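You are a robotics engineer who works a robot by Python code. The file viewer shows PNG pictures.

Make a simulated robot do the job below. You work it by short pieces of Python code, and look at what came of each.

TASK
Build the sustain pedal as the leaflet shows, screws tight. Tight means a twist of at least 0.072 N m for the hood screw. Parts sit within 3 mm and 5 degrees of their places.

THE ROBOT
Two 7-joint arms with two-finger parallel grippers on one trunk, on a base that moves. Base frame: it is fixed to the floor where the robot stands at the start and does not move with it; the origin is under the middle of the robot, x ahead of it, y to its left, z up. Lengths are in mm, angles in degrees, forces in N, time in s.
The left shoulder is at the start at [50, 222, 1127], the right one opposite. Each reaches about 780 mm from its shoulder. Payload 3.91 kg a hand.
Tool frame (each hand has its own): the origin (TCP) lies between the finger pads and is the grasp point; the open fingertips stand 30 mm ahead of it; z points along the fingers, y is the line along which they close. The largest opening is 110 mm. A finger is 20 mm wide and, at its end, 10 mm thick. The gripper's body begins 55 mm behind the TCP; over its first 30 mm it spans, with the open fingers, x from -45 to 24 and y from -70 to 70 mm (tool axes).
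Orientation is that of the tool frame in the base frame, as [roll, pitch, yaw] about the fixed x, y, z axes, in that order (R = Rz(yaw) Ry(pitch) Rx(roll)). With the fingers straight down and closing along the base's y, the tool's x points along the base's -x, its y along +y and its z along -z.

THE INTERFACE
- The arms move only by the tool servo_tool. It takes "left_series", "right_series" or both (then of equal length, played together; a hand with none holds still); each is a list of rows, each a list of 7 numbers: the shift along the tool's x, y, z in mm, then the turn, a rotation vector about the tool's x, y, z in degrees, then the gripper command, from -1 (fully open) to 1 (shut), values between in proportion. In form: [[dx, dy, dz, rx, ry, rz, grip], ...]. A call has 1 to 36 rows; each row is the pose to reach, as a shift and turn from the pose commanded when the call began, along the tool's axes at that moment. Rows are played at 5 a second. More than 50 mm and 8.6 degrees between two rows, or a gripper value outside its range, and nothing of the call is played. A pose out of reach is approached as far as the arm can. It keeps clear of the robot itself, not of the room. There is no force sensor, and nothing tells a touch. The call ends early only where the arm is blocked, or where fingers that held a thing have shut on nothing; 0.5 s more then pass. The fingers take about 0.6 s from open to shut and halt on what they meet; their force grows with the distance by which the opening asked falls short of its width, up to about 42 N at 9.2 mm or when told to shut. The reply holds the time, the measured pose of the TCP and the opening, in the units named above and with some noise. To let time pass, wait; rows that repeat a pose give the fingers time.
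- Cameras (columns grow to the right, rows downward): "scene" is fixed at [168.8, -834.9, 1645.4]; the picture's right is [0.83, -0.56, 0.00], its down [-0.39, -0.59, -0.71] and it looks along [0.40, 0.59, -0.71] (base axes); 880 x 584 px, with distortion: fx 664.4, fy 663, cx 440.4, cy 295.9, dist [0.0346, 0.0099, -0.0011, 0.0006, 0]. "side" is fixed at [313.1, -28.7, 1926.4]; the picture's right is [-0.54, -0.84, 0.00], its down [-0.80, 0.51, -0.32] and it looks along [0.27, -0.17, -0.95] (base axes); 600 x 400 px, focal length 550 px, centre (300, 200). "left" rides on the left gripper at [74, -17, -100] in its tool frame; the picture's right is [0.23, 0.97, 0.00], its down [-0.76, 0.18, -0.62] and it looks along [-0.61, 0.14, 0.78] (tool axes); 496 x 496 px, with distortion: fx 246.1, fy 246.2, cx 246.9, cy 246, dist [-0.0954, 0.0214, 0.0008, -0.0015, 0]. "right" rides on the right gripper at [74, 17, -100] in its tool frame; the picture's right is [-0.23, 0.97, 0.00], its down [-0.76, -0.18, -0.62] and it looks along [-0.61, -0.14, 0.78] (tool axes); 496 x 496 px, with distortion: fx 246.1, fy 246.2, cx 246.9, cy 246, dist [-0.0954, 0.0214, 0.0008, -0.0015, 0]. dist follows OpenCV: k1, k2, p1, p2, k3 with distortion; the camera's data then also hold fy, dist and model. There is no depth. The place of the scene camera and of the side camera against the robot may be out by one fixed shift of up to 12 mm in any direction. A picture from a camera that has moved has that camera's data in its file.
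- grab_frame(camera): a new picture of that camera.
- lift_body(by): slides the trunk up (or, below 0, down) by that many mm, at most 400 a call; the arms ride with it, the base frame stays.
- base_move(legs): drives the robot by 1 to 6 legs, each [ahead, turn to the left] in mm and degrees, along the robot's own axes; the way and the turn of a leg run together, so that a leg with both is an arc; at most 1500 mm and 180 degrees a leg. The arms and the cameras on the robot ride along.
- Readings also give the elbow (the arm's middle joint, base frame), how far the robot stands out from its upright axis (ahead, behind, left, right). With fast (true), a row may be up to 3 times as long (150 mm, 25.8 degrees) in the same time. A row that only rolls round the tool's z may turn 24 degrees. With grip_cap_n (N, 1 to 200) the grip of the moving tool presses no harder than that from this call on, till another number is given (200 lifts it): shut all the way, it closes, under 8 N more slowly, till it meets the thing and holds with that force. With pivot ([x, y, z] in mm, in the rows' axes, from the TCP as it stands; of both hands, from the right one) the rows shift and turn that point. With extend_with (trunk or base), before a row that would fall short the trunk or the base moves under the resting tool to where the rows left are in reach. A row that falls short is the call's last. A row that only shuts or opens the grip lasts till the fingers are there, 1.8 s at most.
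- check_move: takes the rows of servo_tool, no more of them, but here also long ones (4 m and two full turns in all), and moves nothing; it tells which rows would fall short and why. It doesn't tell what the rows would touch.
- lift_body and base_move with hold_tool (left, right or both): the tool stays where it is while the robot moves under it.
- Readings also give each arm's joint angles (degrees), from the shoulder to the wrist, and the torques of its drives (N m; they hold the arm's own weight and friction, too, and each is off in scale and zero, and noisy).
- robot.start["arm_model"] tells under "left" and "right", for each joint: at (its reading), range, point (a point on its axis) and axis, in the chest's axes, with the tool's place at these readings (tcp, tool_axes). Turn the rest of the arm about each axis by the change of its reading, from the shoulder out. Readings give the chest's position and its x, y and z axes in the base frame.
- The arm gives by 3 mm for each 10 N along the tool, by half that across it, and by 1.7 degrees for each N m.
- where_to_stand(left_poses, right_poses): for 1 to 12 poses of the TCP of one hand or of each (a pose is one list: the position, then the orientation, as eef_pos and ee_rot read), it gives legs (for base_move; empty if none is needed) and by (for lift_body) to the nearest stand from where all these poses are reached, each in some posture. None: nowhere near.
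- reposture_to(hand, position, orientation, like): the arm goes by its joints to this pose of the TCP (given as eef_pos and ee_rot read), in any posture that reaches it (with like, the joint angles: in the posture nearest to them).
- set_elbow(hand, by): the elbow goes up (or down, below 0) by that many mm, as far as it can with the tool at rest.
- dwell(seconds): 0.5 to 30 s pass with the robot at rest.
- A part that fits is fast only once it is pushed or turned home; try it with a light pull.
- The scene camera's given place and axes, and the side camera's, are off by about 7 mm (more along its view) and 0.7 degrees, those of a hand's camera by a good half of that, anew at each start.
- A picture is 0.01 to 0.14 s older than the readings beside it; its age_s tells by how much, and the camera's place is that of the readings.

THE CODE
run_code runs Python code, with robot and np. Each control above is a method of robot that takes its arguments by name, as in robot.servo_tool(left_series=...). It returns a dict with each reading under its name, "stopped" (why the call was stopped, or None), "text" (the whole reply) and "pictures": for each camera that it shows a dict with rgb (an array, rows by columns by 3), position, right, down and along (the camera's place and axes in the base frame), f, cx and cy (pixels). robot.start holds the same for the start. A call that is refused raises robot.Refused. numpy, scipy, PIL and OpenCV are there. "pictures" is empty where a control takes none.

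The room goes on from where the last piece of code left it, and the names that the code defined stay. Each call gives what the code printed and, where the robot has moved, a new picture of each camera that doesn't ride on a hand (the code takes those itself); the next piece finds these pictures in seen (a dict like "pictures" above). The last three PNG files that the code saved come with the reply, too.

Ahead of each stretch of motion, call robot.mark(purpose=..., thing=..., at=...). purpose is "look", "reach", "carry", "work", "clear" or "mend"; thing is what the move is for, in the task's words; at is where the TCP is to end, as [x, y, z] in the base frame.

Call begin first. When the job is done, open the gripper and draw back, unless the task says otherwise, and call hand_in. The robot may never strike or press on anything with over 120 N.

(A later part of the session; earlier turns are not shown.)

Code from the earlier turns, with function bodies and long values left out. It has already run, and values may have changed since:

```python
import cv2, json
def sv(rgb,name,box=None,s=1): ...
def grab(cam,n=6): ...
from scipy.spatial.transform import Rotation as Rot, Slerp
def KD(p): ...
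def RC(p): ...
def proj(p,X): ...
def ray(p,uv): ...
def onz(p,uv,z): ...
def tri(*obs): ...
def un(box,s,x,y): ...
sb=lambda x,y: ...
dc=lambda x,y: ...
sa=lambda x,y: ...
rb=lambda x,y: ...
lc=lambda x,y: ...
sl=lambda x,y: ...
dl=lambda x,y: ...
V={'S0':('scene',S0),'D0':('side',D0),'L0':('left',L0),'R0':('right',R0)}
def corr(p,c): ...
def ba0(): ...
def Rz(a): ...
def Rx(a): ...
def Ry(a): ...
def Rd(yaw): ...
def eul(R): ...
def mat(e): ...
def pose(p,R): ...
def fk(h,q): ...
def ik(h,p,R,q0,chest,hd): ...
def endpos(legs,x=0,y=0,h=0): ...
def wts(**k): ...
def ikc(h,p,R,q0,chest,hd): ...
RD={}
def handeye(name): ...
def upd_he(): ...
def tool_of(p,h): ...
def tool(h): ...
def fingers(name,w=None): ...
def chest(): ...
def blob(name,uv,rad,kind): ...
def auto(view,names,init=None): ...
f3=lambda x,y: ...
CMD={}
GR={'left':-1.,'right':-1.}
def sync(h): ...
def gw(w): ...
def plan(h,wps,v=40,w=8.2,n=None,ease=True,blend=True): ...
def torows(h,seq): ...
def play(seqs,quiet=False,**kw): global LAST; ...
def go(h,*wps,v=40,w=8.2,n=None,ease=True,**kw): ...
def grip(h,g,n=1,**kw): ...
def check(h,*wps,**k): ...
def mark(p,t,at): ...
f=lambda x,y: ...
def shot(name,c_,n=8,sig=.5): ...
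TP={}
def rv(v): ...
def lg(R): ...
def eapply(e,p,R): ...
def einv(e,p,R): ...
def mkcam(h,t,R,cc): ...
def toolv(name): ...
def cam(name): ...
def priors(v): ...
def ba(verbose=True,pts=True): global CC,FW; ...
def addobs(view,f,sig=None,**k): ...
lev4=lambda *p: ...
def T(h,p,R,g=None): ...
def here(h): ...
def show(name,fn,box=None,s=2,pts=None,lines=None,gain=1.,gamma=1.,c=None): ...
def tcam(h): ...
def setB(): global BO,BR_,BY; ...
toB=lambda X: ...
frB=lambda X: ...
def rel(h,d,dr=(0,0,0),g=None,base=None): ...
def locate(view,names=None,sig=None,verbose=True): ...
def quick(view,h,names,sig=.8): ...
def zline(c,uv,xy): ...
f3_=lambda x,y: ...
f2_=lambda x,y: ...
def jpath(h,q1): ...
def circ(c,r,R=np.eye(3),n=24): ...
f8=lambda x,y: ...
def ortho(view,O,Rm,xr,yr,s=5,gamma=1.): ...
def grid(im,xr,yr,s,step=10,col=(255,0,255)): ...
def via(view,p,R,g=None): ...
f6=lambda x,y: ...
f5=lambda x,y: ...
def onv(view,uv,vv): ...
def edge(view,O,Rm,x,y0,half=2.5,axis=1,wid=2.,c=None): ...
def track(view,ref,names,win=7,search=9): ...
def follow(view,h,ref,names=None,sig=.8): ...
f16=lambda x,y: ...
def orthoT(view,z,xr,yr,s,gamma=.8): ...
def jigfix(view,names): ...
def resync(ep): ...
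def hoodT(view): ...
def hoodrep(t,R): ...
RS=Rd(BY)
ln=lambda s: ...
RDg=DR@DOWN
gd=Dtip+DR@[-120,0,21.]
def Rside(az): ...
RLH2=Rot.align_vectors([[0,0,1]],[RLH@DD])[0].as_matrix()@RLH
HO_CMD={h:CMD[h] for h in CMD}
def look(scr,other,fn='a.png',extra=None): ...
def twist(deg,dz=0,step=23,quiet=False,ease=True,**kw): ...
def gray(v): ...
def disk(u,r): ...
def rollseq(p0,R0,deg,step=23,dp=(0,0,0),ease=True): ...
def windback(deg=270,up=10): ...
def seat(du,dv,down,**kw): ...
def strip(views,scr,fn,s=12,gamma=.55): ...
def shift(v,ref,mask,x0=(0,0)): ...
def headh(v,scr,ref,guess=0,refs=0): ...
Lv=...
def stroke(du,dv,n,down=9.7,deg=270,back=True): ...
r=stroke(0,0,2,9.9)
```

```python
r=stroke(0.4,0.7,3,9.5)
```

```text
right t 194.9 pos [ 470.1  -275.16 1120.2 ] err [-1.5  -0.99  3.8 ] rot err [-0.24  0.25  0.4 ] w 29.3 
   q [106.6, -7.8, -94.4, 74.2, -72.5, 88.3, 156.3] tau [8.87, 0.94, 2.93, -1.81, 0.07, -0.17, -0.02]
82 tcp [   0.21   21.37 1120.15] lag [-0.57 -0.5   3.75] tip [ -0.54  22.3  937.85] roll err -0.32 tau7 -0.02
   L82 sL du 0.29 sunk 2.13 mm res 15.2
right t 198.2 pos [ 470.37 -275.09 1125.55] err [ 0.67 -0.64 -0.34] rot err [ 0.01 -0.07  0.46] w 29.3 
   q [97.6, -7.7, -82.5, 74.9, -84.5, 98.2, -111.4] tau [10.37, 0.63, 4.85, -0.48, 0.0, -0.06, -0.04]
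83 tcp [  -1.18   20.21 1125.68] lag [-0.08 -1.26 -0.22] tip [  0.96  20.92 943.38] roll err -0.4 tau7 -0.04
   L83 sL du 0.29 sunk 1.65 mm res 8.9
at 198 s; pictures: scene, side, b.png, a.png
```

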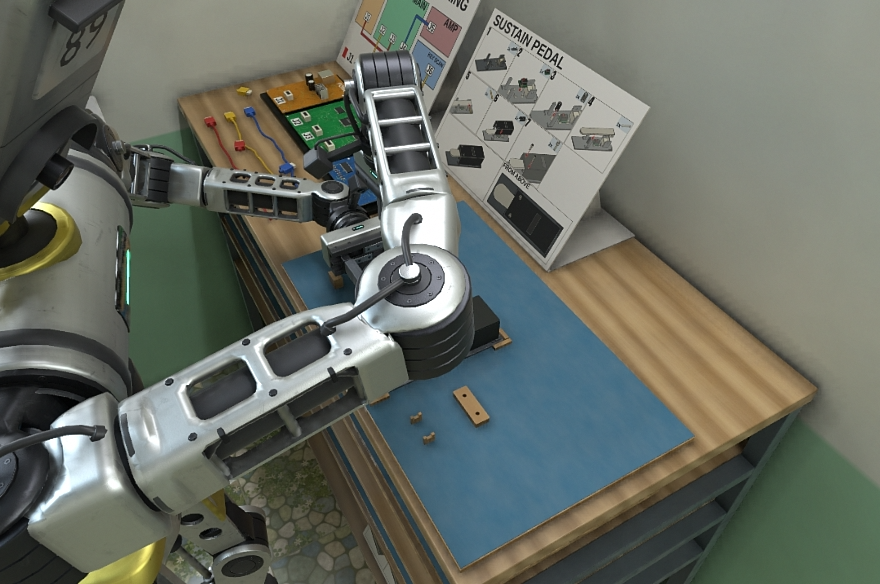

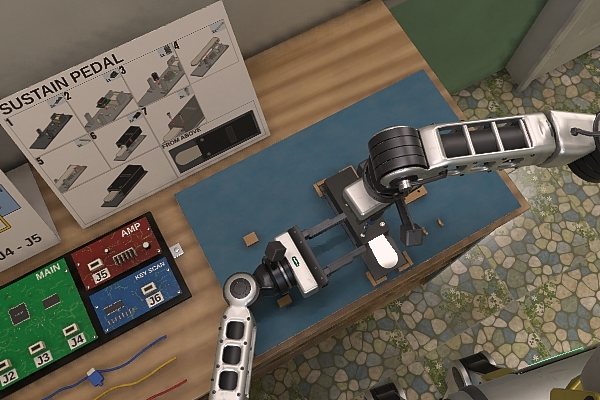

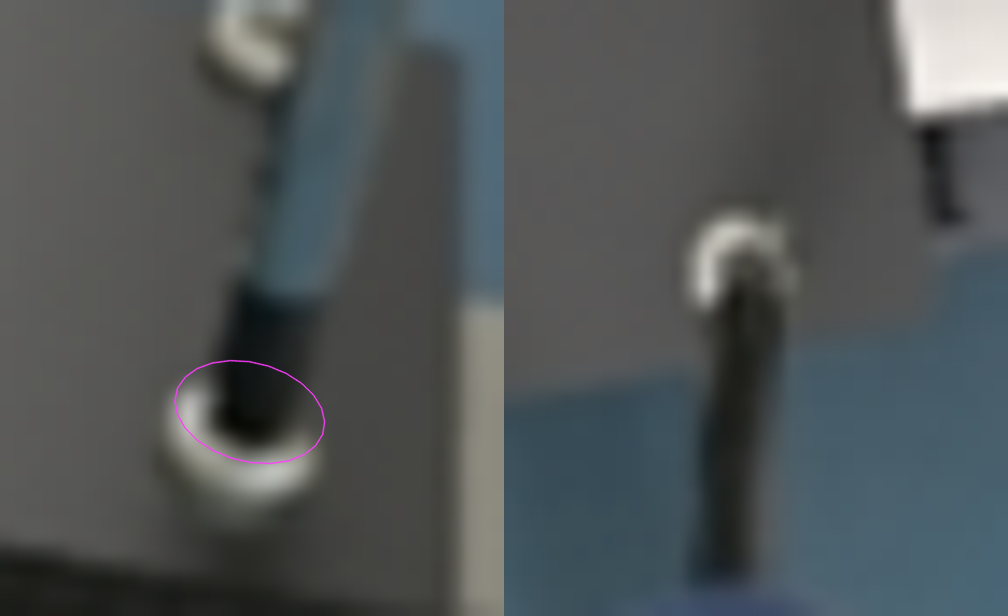

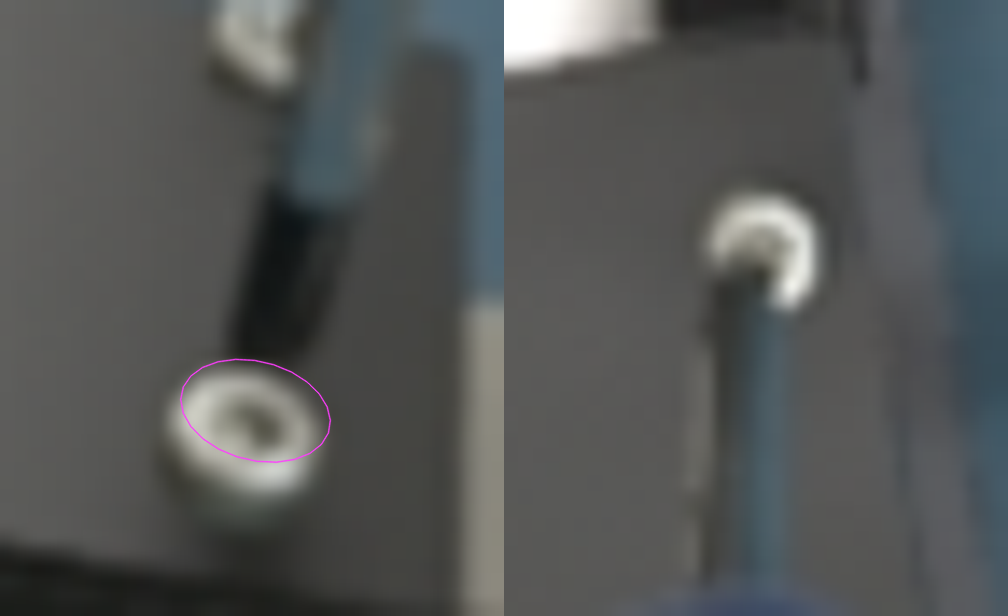

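```python
r=stroke(0,0.5,4,9.5)
```

```text
right t 201.7 pos [ 470.81 -274.37 1120.21] err [-0.83 -0.69  4.42] rot err [-0.42  0.11  0.44] w 29.3 
   q [104.7, -7.9, -92.4, 74.4, -75.1, 89.9, 156.9] tau [8.99, 0.92, 3.08, -1.55, 0.11, -0.16, -0.05]
84 tcp [  -0.14   21.54 1120.01] lag [-0.93 -0.82  4.21] tip [ -0.31  22.06 937.7 ] roll err -0.44 tau7 -0.05
   L84 sL du 0.35 sunk 2.76 mm res 17.9
right t 205.1 pos [ 469.44 -272.09 1124.94] err [-0.29  1.86 -0.35] rot err [-0.03 -0.05  0.43] w 29.3 
   q [97.2, -7.9, -82.2, 74.9, -85.1, 98.4, -111.4] tau [10.35, 0.64, 4.57, -0.91, -0.04, -0.04, -0.07]
85 tcp [  -1.45   22.65 1125.42] lag [-0.36  0.68  0.13] tip [  0.64  23.61 943.13] roll err -0.49 tau7 -0.07
   L85 sL du 0.28 sunk 2.21 mm res 10.0
at 205 s; pictures: scene, side, b.png, a.png
```

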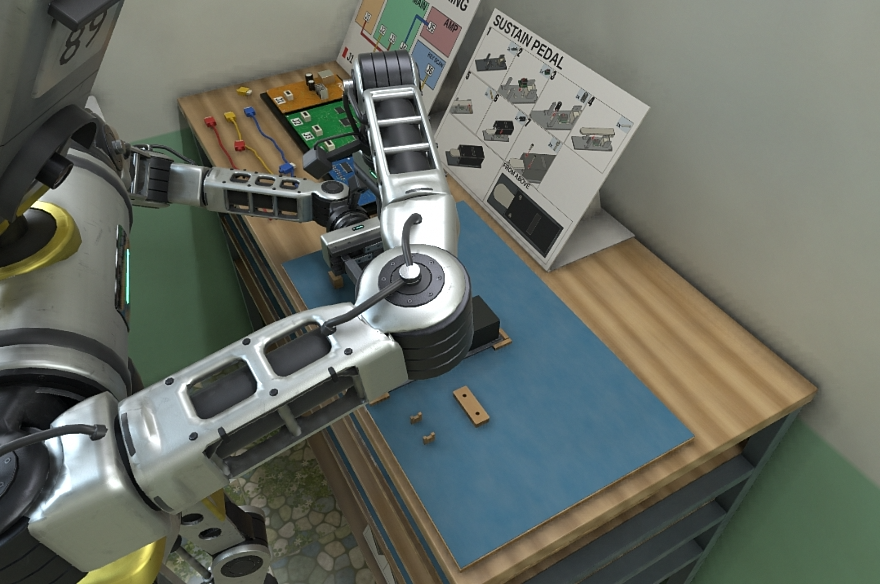

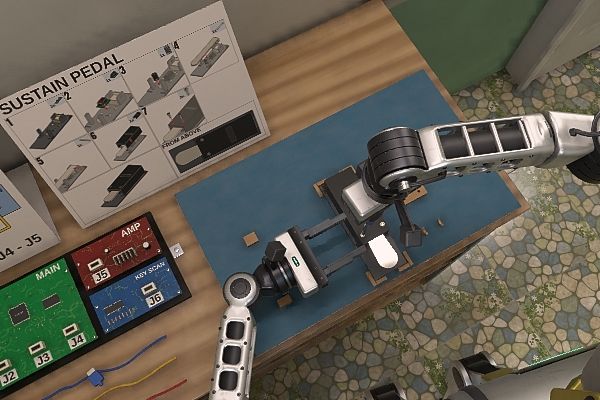

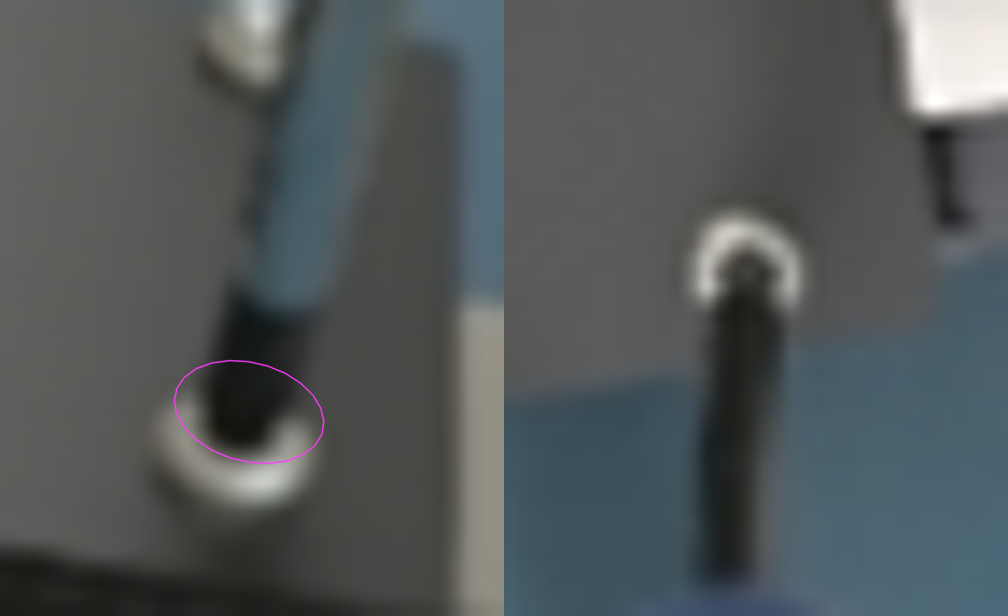

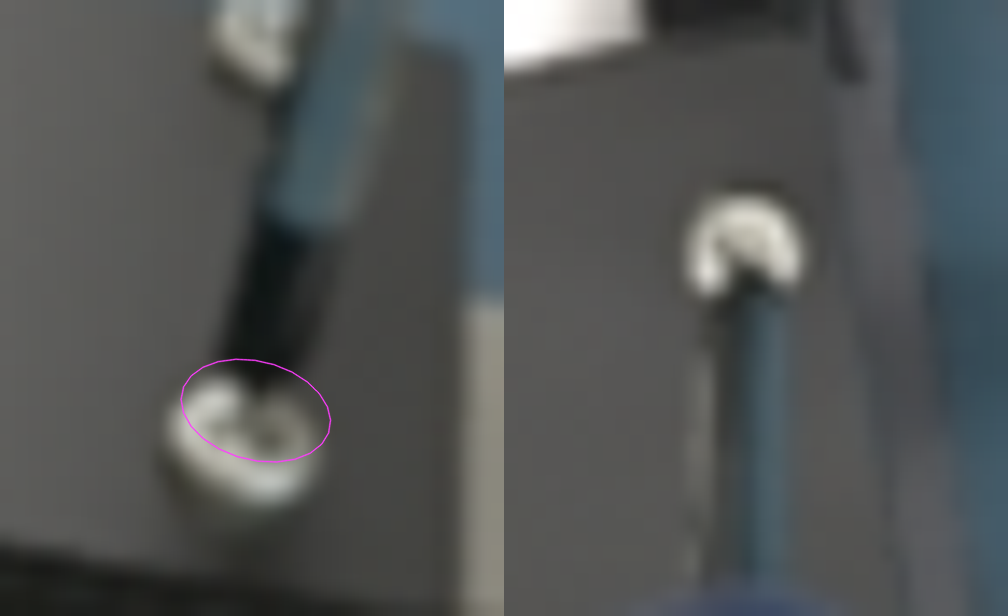

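```python
r=stroke(0,-0.2,5,9.5)
```

```text
right t 208.7 pos [ 471.38 -274.41 1119.06] err [-0.24 -0.54  3.86] rot err [-0.48  0.05  0.31] w 29.3 
   q [103.4, -7.9, -91.1, 74.3, -76.7, 91.1, 157.3] tau [8.15, 1.38, 2.9, -0.76, -0.14, -0.37, 0.01]
86 tcp [   0.27   21.85 1119.38] lag [-0.51 -0.31  4.18] tip [ -0.11  22.11 937.07] roll err -0.28 tau7 0.01
   L86 sL du 0.46 sunk 3.25 mm res 15.2
right t 212.2 pos [ 469.71 -274.55 1125.29] err [-0.01 -0.4   0.6 ] rot err [ 0.11 -0.28  0.35] w 29.3 
   q [96.8, -7.7, -81.9, 75.1, -85.5, 98.5, -111.3] tau [11.13, 0.56, 4.87, -0.69, 0.16, 0.05, -0.06]
87 tcp [  -1.31   20.22 1125.35] lag [-0.21 -1.55  0.65] tip [  1.12  21.59 943.06] roll err -0.4 tau7 -0.06
   L87 sL du 0.39 sunk 2.79 mm res 12.8
at 212 s; pictures: scene, side, b.png, a.png
```

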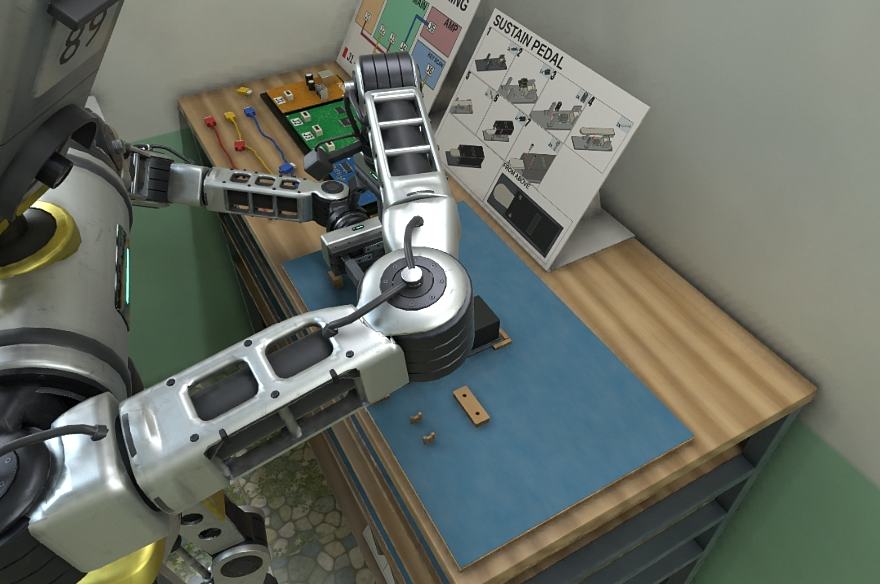

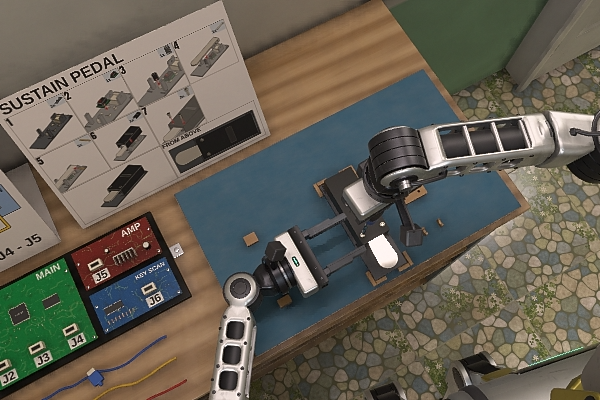

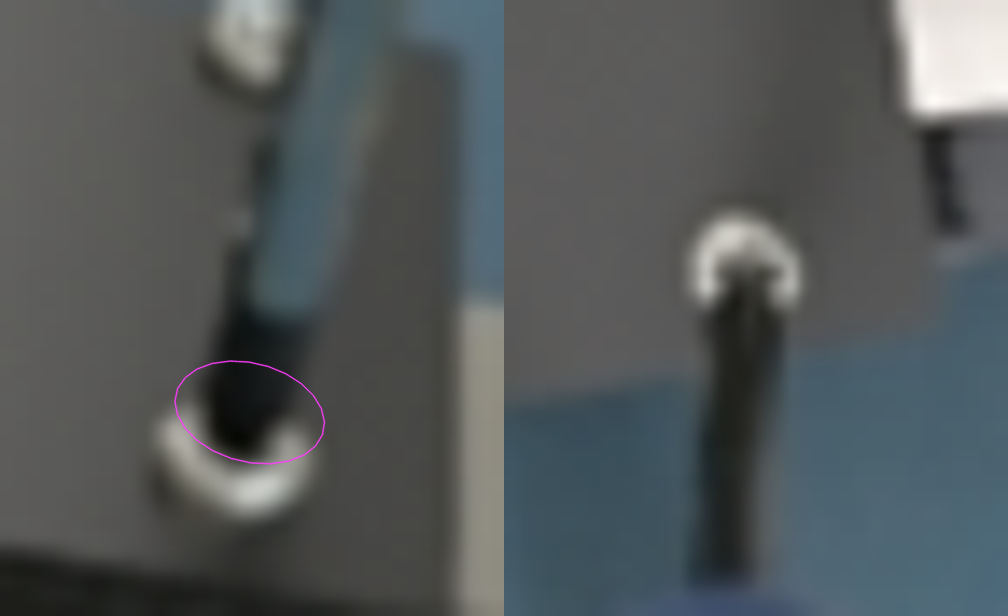

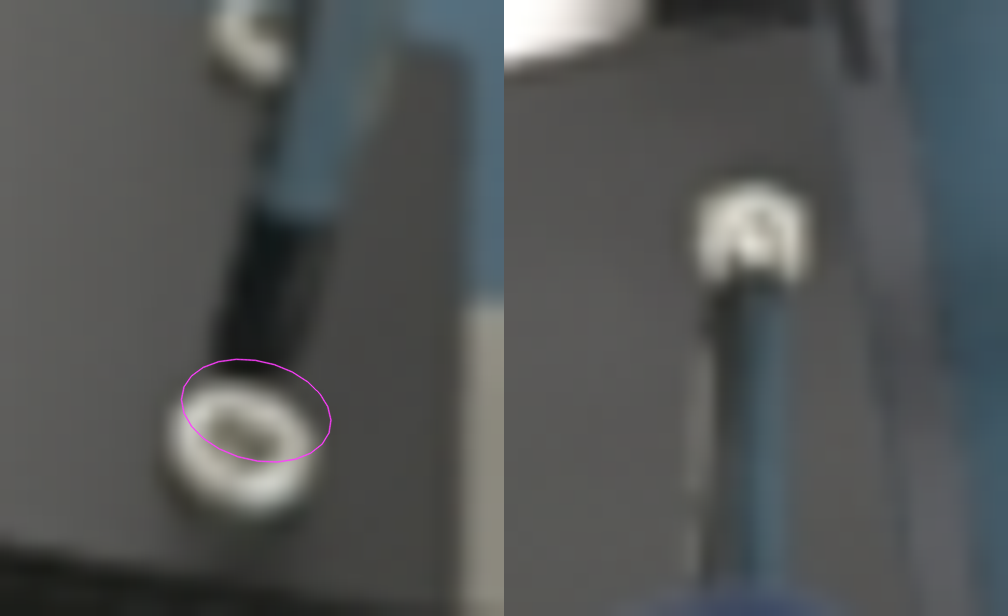

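```python
mark('work','hood screw (left), with the screwdriver',CMD['right'][0]+[0,0,-9.6])
r=seat(-0.4,0,9.6)
Lv,Rv=look('sL','sR','b.png'); headh(Lv,'sL','L48',3)
lag=TP[Rv][0][2]-CMD['right'][0][2]
done=0
if lag<5.6:
  for a in (45,)+(22.5,)*10:
    r=twist(a,dz=-.8*a/360,ease=False); done+=a
    Lv,Rv=look('sL','sR'); headh(Lv,'sL','L48',3.3)
    if abs(r['right_joint torques'][6])>.07 or r['stopped']: break
print(done)
```

```text
right t 213.0 pos [ 469.54 -274.61 1118.96] err [ 0.22 -0.49  3.87] rot err [ 0.02 -0.31  0.27] w 29.3 
   q [96.2, -7.8, -82.4, 75.3, -86.1, 97.9, -111.0] tau [7.9, 0.99, 2.81, -0.08, -0.07, -0.2, 0.02]
88 tcp [  -1.34   21.74 1119.48] lag [ 0.15 -0.03  4.39] tip [  1.47  22.98 937.2 ] roll err -0.26 tau7 0.02
   L88 sL du 0.37 sunk 3.49 mm res 16.0
t 213.8 q7 -66.1 tau [8.52, 0.28, 2.74, -0.37, 0.06, -0.14, 0.01] rot err [-0.06 -0.45 -0.31] z 1119.3 1119.5 cmd z 1115.0 w 29.3
89 tcp [  -1.15   23.06 1119.38] lag [0.94 0.43 4.38] tip [  2.09  21.84 937.1 ] roll err -0.23 tau7 0.01
   L89 sL du 0.50 sunk 3.52 mm res 16.5
t 214.4 q7 -43.3 tau [8.16, 0.68, 2.93, -0.3, 0.24, -0.2, 0.01] rot err [-0.39 -0.68 -0.19] z 1118.7 1118.2 cmd z 1114.9 w 29.3
90 tcp [  -2.44   23.59 1118.43] lag [-0.35  0.43  3.49] tip [  1.3   21.36 936.18] roll err -0.22 tau7 0.01
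   L90 sL du 0.43 sunk 3.45 mm res 16.0
t 214.9 q7 -21.3 tau [8.04, 0.63, 3.03, -0.04, 0.17, -0.33, 0.0] rot err [-0.28 -0.65 -0.33] z 1119.1 1119.8 cmd z 1114.9 w 29.3
91 tcp [  -1.12   24.02 1119.44] lag [0.77 0.37 4.54] tip [  1.08  20.98 937.17] roll err -0.34 tau7 0.0
   L91 sL du 0.36 sunk 3.57 mm res 19.1
t 215.6 q7 1.1 tau [8.82, 0.34, 3.18, -0.64, 0.29, -0.12, 0.09] rot err [-0.79 -0.33 -0.55] z 1119.4 1119.8 cmd z 1114.8 w 29.3
92 tcp [  -0.82   23.83 1119.59] lag [ 0.7  -0.2   4.74] tip [  1.45  20.99 937.32] roll err -0.5 tau7 0.09
   L92 sL du 0.22 sunk 3.46 mm res 16.4
112.5
at 216 s; pictures: scene, side, b.png, a.png
```

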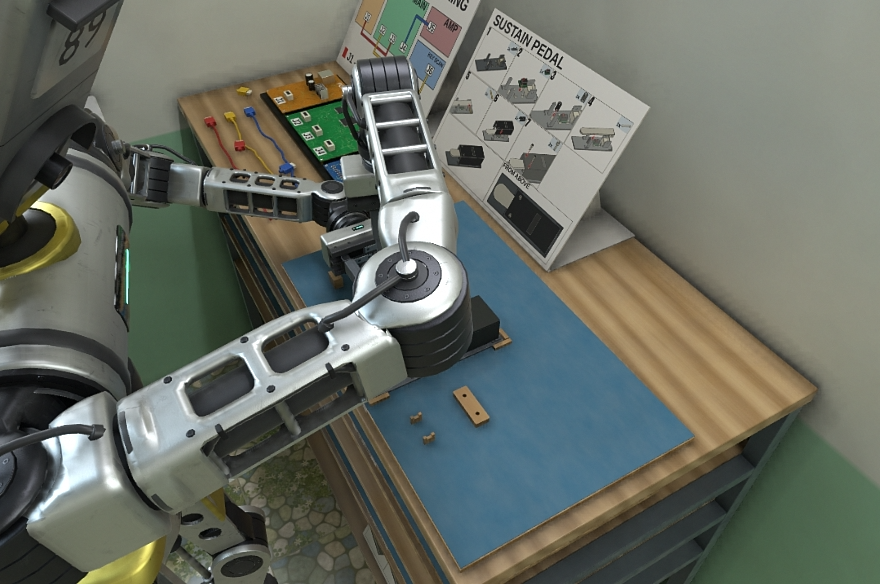

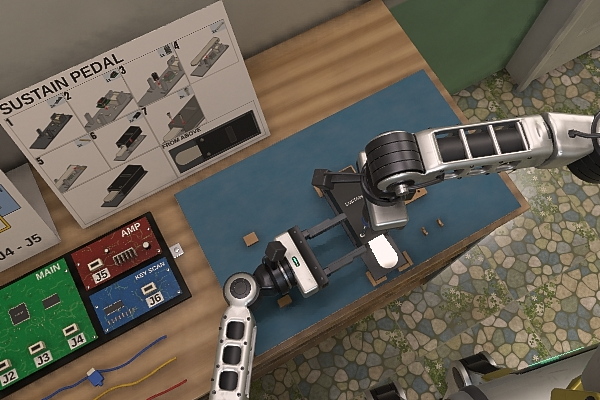

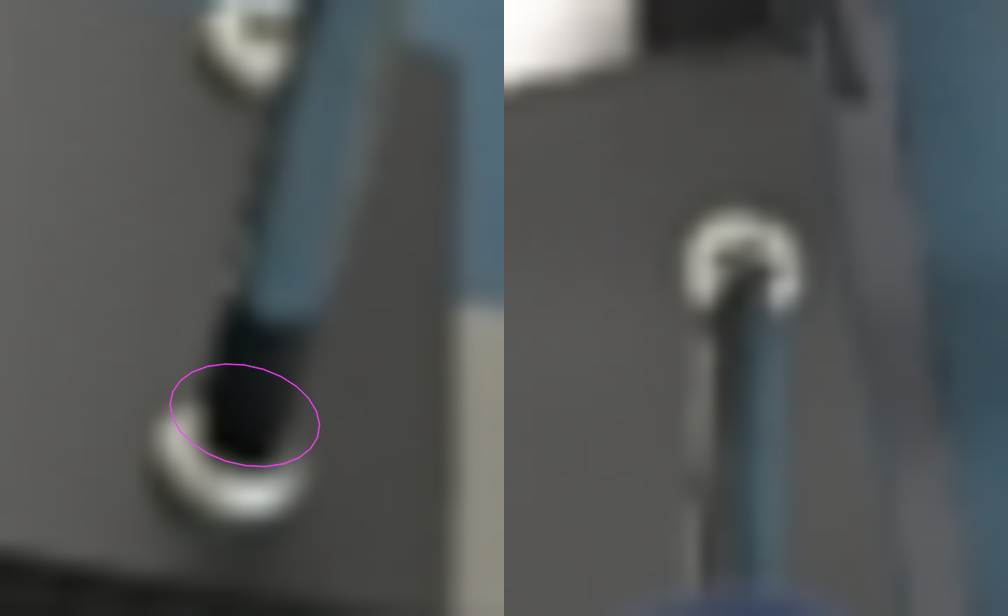

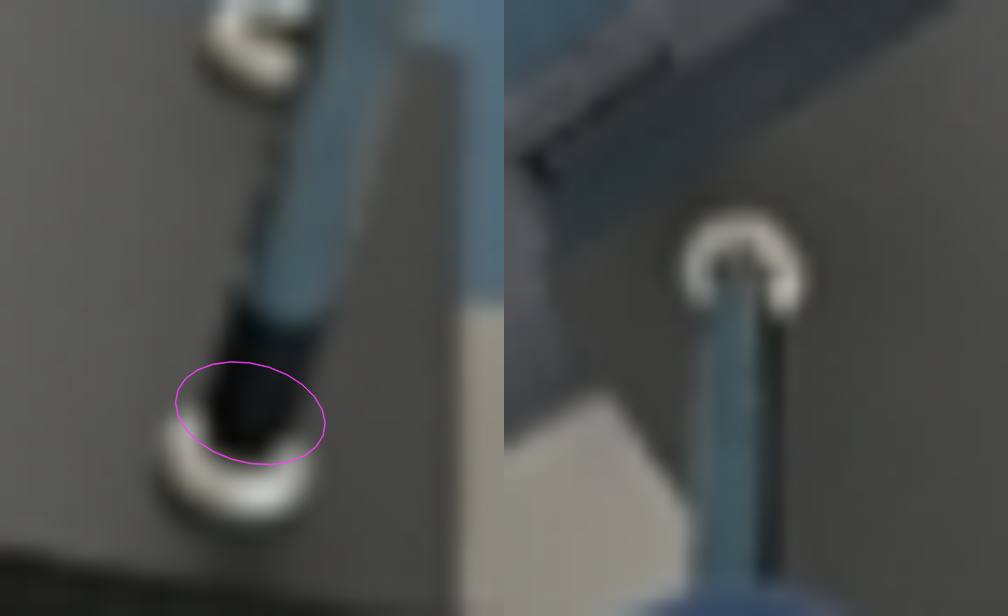

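```python
r=twist(16,dz=-.1,ease=False)
Lv,Rv=look('sL','sR'); headh(Lv,'sL','L48',3.3)
print(HO_CMD, toB(HO_CMD['left'][0]), toB(HO_CMD['right'][0]))
print(CMD['left'], toB(CMD['left'][0])); print(RLH2, RS, gd, RDg)
```

```text
t 216.2 q7 16.9 tau [8.76, 1.42, 3.14, -0.75, 0.0, -0.17, 0.15] rot err [-0.8  -0.22 -0.76] z 1118.1 1119.7 cmd z 1114.7 w 29.3
93 tcp [  -1.12   24.01 1118.91] lag [ 0.06 -0.19  4.16] tip [  0.67  21.05 936.63] roll err -0.75 tau7 0.15
   L93 sL du 0.29 sunk 3.67 mm res 22.8
{'left': (array([ 471.39, -275.8 , 1099.32]), array([[ 0.01, -1.  , -0.07],
       [-0.  ,  0.07, -1.  ],
       [ 1.  ,  0.01,  0.  ]])), 'right': (array([ 469.32, -296.94, 1157.  ]), array([[-1.  ,  0.07,  0.  ],
       [ 0.07,  1.  , -0.  ],
       [-0.  , -0.  , -1.  ]]))} [   0.68   20.23 1099.32] [  -0.   -1. 1157.]
(array([ 475.  , -220.91,  999.32]), array([[ 0.01, -1.  , -0.07],
       [-0.  ,  0.07, -1.  ],
       [ 1.  ,  0.01,  0.  ]])) [  0.68  75.23 999.32]
[[ 0.01 -1.   -0.07]
 [-0.    0.07 -1.  ]
 [ 1.    0.01  0.  ]] [[-1.    0.07  0.  ]
 [ 0.07  1.    0.  ]
 [ 0.    0.   -1.  ]] [ 715.14 -151.41  924.5 ] [[-0.07 -1.   -0.  ]
 [-1.    0.07 -0.06]
 [ 0.06  0.   -1.  ]]
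at 216 s; pictures: scene, side, a.png
```

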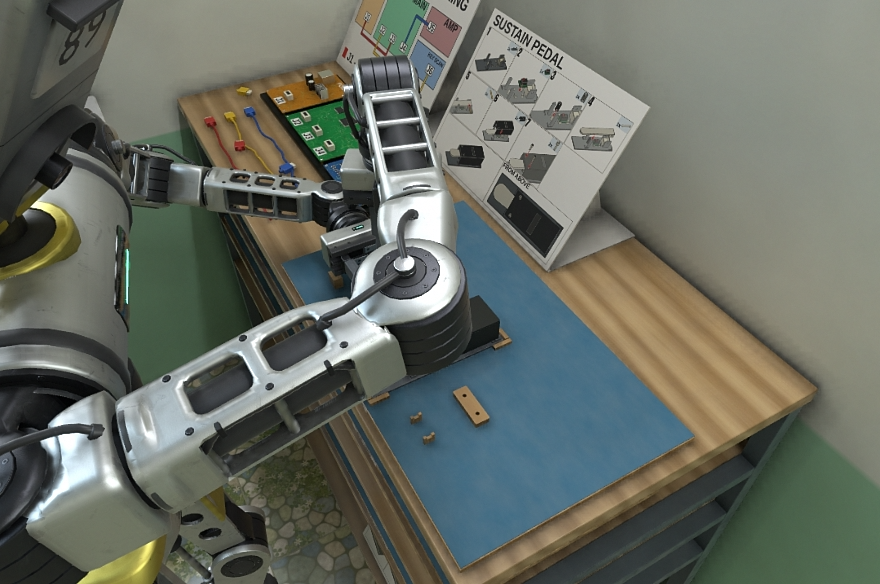

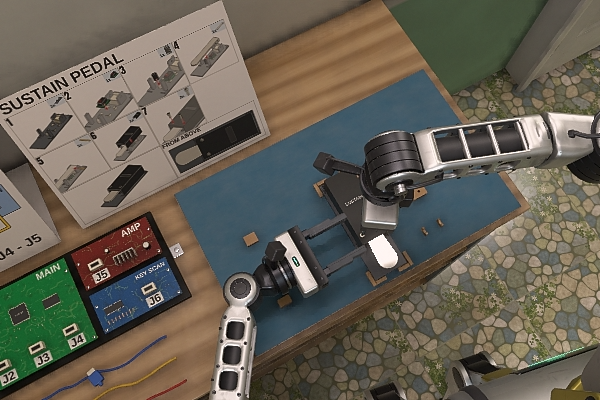

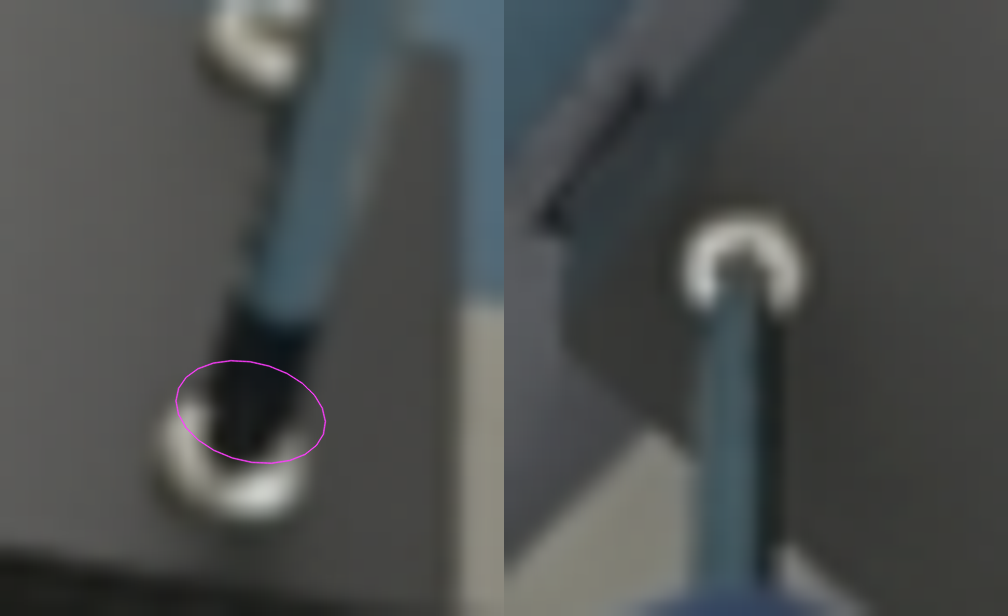

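```python
pr,Rr=CMD['right']; pr2=np.array([pr[0],pr[1],1142.])
ax=pr2+Rr@np.array([-.7,-.2,0])
ax0=HO_CMD['right'][0]+HO_CMD['right'][1]@np.array([-.7,-.2,0])
pl2=ax+(HO_CMD['left'][0]-ax0); print(toB(pr2),toB(pl2))
Rl=CMD['left'][1]
sr=plan('right',[(pr2,Rr)],v=9)
sl=plan('left',[(pl2+BR_@[0,20,-14],Rl),(pl2,Rl)],v=18)
print(len(sr),len(sl))
n=max(len(sr),len(sl)); pad=lambda s:s+[s[-1]]*(n-len(s))
print(robot.check_move(left_series=torows('left',pad(sl)),right_series=torows('right',pad(sr)))['text'])
for k in range(17,24): print(k, RD[f'L{k}']['left_eef_pos'],RD[f'L{k}']['left_width'],RD[f'L{k}']['right_eef_pos'],RD[f'L{k}']['right_width'],RD[f'L{k}']['chest position'],RD[f'L{k}']['left_joint angles'])
```

```text
[  -1.18   24.2  1142.  ] [  -1.77   45.18 1084.31]
5 7
every row is in reach
17 [718.0, -142.1, 977.4] 55.5 [492.2, -392.3, 958.5] 23.9 [60.2, -284.7, 1128.8] [101.9, 32.0, -110.8, 45.3, 111.3, -85.6, 111.7]
18 [715.8, -151.6, 924.6] 44.3 [467.2, -317.2, 1000.3] 29.9 [60.1, -284.6, 1129.2] [96.5, 32.1, -110.2, 47.8, 109.2, -79.9, 114.2]
19 [715.8, -151.8, 924.8] 27.0 [467.2, -317.1, 999.9] 29.9 [60.2, -284.7, 1129.2] [96.6, 32.1, -110.3, 48.1, 108.9, -79.8, 114.5]
20 [716.4, -150.5, 1029.1] 27.0 [466.6, -317.3, 1103.0] 29.9 [59.8, -284.8, 1232.8] [97.1, 31.8, -111.7, 47.8, 110.1, -79.4, 114.2]
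21 [536.9, -281.1, 1101.9] 27.0 [469.5, -296.4, 1157.3] 60.3 [59.6, -284.8, 1232.3] [47.1, 60.1, -59.7, 101.4, 163.3, -41.7, 84.0]
22 [470.6, -278.0, 1099.3] 27.0 [469.5, -296.6, 1157.5] 60.3 [59.4, -284.8, 1232.8] [26.1, 62.7, -41.1, 116.4, 152.1, -36.6, 91.7]
23 [475.1, -221.3, 1002.0] 55.7 [469.2, -297.4, 1158.6] 28.7 [60.9, -284.1, 1231.3] [2.0, 51.8, -20.4, 102.4, 142.8, -56.1, 83.6]
at 216 s; pictures: scene, side
```

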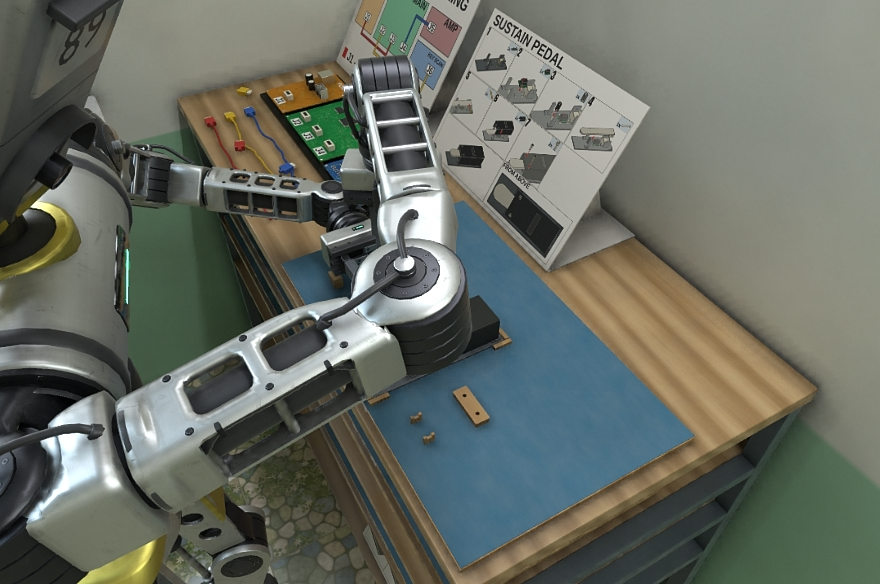

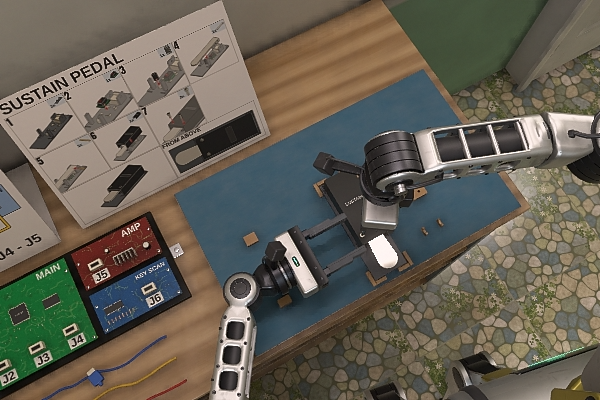

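```python
mark('reach','screwdriver (handed from the right hand to the left)',pl2)
r=play({'right':sr,'left':sl})
shot('L94','left'); shot('R94','right')
a=V['L94'][1]['rgb']; b=V['L22'][1]['rgb']
sv(np.hstack([a,b]).astype(np.uint8),'a.png'); show('R94','b.png',None,2,gamma=.8);
```

```text
right t 218.0 pos [ 469.75 -272.38 1142.32] err [-0.04 -0.67  0.32] rot err [-0.42 -0.17  0.18] w 29.3 
   q [100.5, -8.7, -82.8, 72.8, -81.8, 98.4, 16.5] tau [10.28, 1.63, 4.61, -0.84, 0.04, -0.02, -0.02]
left t 218.0 pos [ 471.21 -251.83 1087.2 ] err [ 0.62 -1.09  2.88] rot err [0.12 0.11 0.14] w 55.7 
   q [9.9, 56.8, -21.5, 115.2, 140.7, -45.9, 98.9] tau [9.29, 4.17, 4.21, 2.26, 0.37, 0.15, -0.01]
at 218 s; pictures: scene, side, a.png, b.png
```

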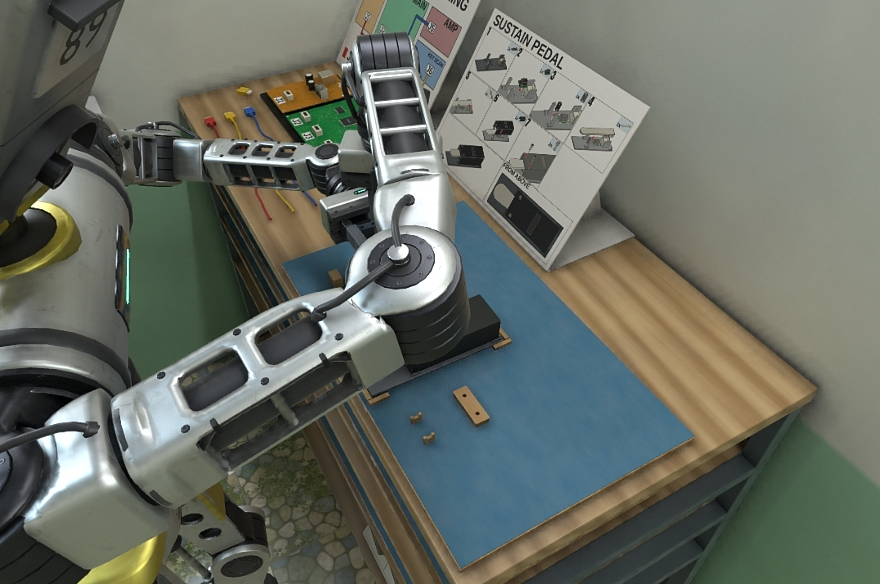

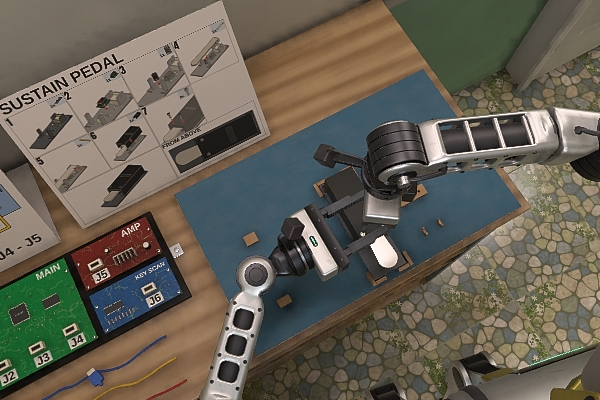

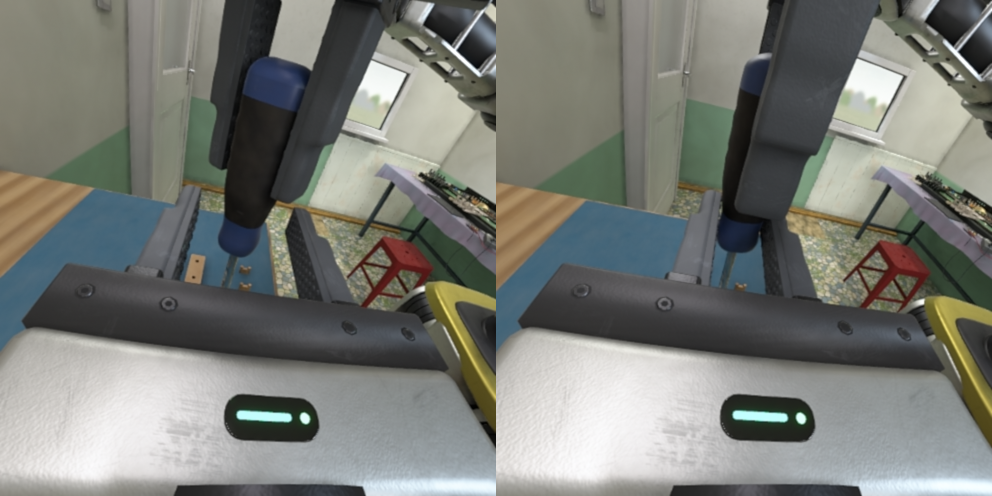

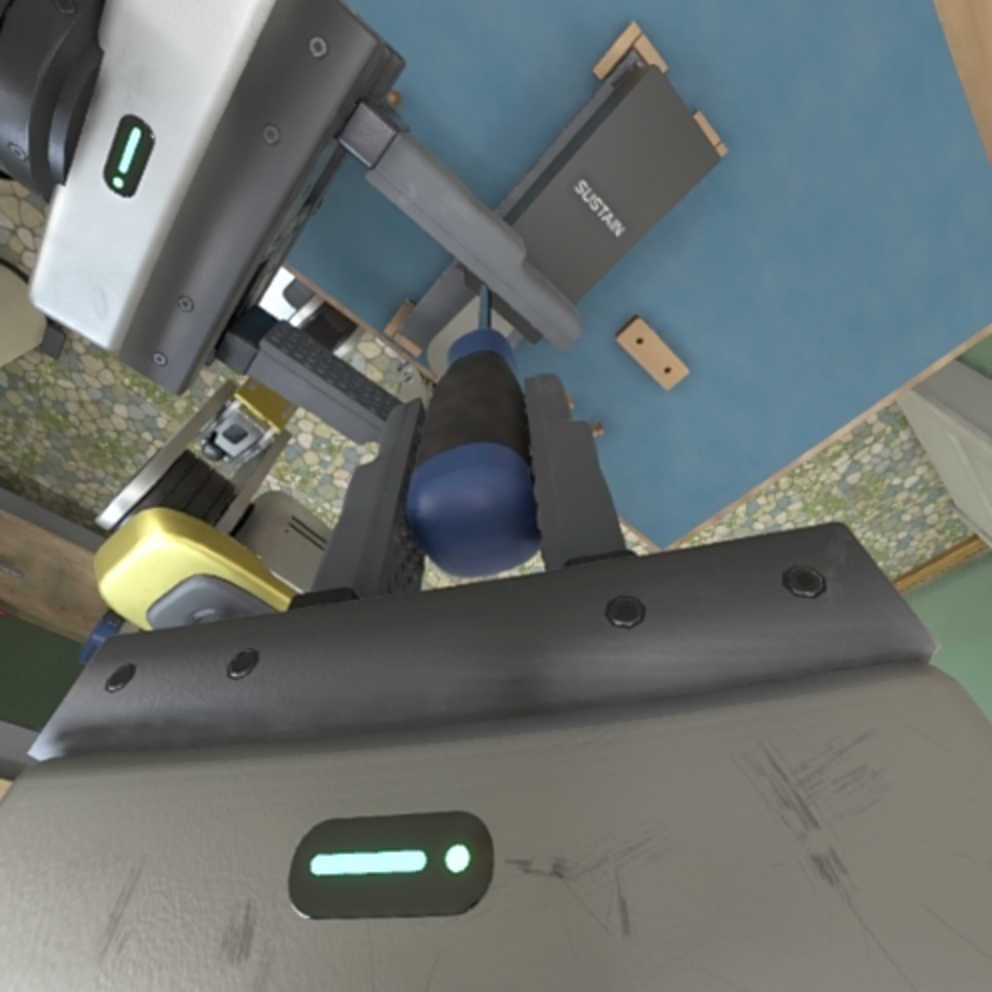

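```python
p,R=CMD['left']; p2=p+[0,0,-2.5]
mark('reach','screwdriver (handed from the right hand to the left)',p2)
r=play({'left':[(p+[0,0,-1.5],R,gw(42)),(p2,R,gw(32)),(p2,R,gw(24)),(p2,R,1.0)]},grip_cap_n=200)
shot('L95','left')
a=V['L95'][1]['rgb'][130:330,150:350]; b=V['L21'][1]['rgb'][130:330,150:350]
sv(cv2.resize(np.hstack([a,b]).astype(np.uint8),None,fx=2.5,fy=2.5,interpolation=cv2.INTER_CUBIC),'a.png'); print(r['right_width'],r['right_joint torques'])
```

```text
left t 219.1 pos [ 471.22 -251.2  1083.38] err [ 0.63 -0.45  1.57] rot err [0.08 0.17 0.18] w 25.9 
   q [9.6, 56.5, -21.4, 114.7, 140.7, -46.2, 98.3] tau [10.22, 4.35, 3.83, 1.96, 0.28, -0.03, 0.07]
29.3 [10.92, 2.0, 4.65, -0.84, -0.02, -0.02, -0.01]
at 219 s; pictures: scene, side, a.png
```

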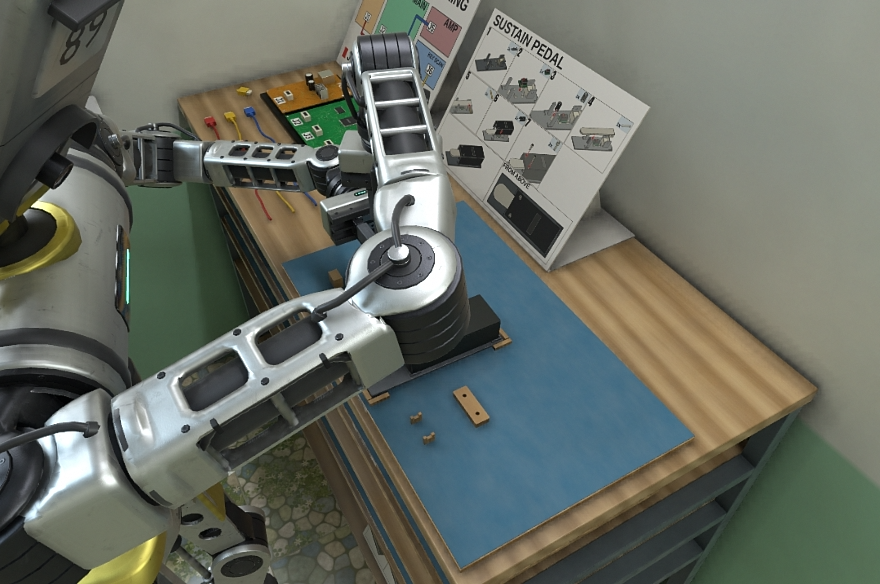

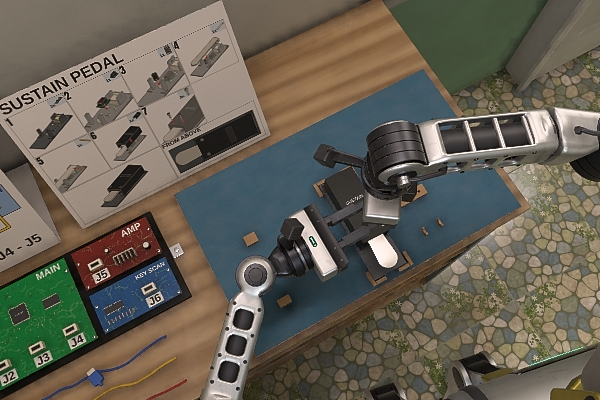

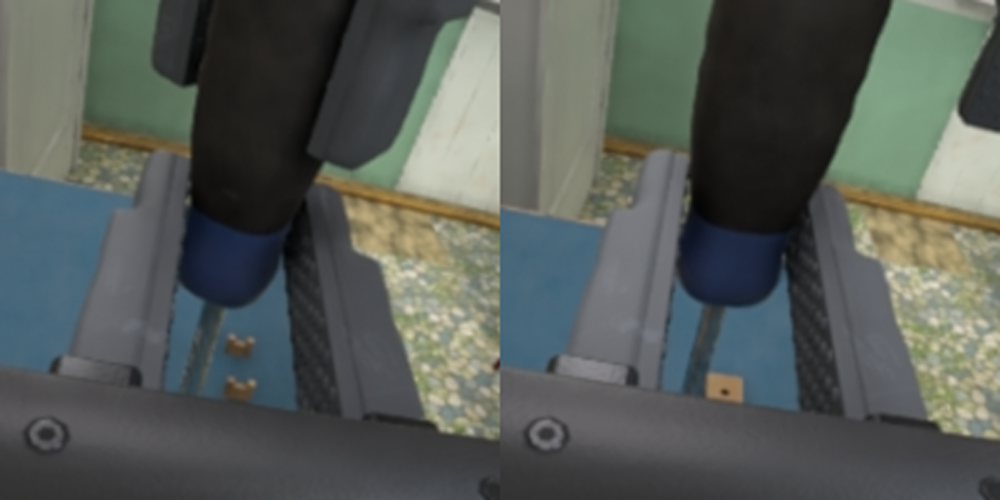

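```python
pr,Rr=CMD['right']; pl,Rl=CMD['left']; fx=Rr[:,0].copy(); fx*=np.sign(fx[1]); print(fx)
sp=Slerp([0,1],Rot.from_matrix([Rl,RDg]))
sr=[(pr,Rr,gw(60))]+plan('right',[(pr,Rr,gw(60)),(pr-fx*45+[0,0,12],Rr,gw(60)),(pr-fx*120+[0,-40,30],Rr,gw(60))],v=22)
sr=[(a,b,gw(60)) for a,b,c in sr]
sl=[(pl,Rl,1.)]+plan('left',[(pl+fx*35,sp(.03).as_matrix()),([610,-185,1078],sp(.55).as_matrix()),([690,-158,1052],sp(.88).as_matrix()),(gd+[0,0,104],RDg)],v=32)
n=max(len(sr),len(sl)); print(len(sr),len(sl))
print(robot.check_move(left_series=torows('left',pad(sl)),right_series=torows('right',pad(sr)))['text'])
sl2=sl+[(gd+[0,0,z],RDg,1.) for z in (80,55,30,10,0)]
print(robot.check_move(left_series=torows('left',sl2))['text'])
for a,b,c in sl: print(a.round(),(a+b@[-120,0,21]).round(),(a+b@[92,0,21]).round(),(a+b@[74,-17,-100]).round())
show('L17','a.png',None,2); show('L19','b.png',None,2);
```

```text
[0.63 0.77 0.  ]
10 14
every row is in reach
every row is in reach
[ 471. -251. 1082.] [ 468. -272.  962.] [ 470. -272. 1174.] [ 495. -152. 1156.]
[ 480. -239. 1082.] [ 478. -258.  961.] [ 479. -262. 1173.] [ 504. -142. 1158.]
[ 500. -221. 1082.] [ 498. -231.  960.] [ 498. -251. 1171.] [ 523. -130. 1164.]
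[ 520. -215. 1081.] [ 519. -208.  959.] [ 518. -256. 1166.] [ 543. -135. 1175.]
[ 540. -208. 1080.] [ 541. -185.  961.] [ 537. -260. 1159.] [ 562. -142. 1185.]
[ 560. -201. 1080.] [ 562. -163.  964.] [ 556. -264. 1151.] [ 581. -150. 1192.]
[ 580. -195. 1079.] [ 583. -141.  970.] [ 576. -266. 1141.] [ 600. -159. 1198.]
[ 600. -188. 1078.] [ 605. -120.  977.] [ 595. -267. 1130.] [ 619. -168. 1201.]
[ 621. -181. 1074.] [ 627. -100.  983.] [ 616. -266. 1115.] [ 639. -178. 1199.]
[ 643. -174. 1067.] [649. -82. 988.] [ 637. -263. 1096.] [ 660. -187. 1191.]
[ 665. -166. 1060.] [672. -64. 994.] [ 659. -259. 1077.] [ 680. -197. 1181.]
[ 687. -159. 1053.] [ 694.  -49. 1001.] [ 680. -253. 1057.] [ 701. -205. 1169.]
[ 706. -154. 1037.] [ 714.  -38. 1001.] [ 699. -248. 1029.] [ 719. -215. 1146.]
[ 715. -151. 1029.] [ 723.  -33. 1000.] [ 709. -244. 1013.] [ 727. -220. 1133.]
at 219 s; pictures: scene, side, a.png, b.png
```

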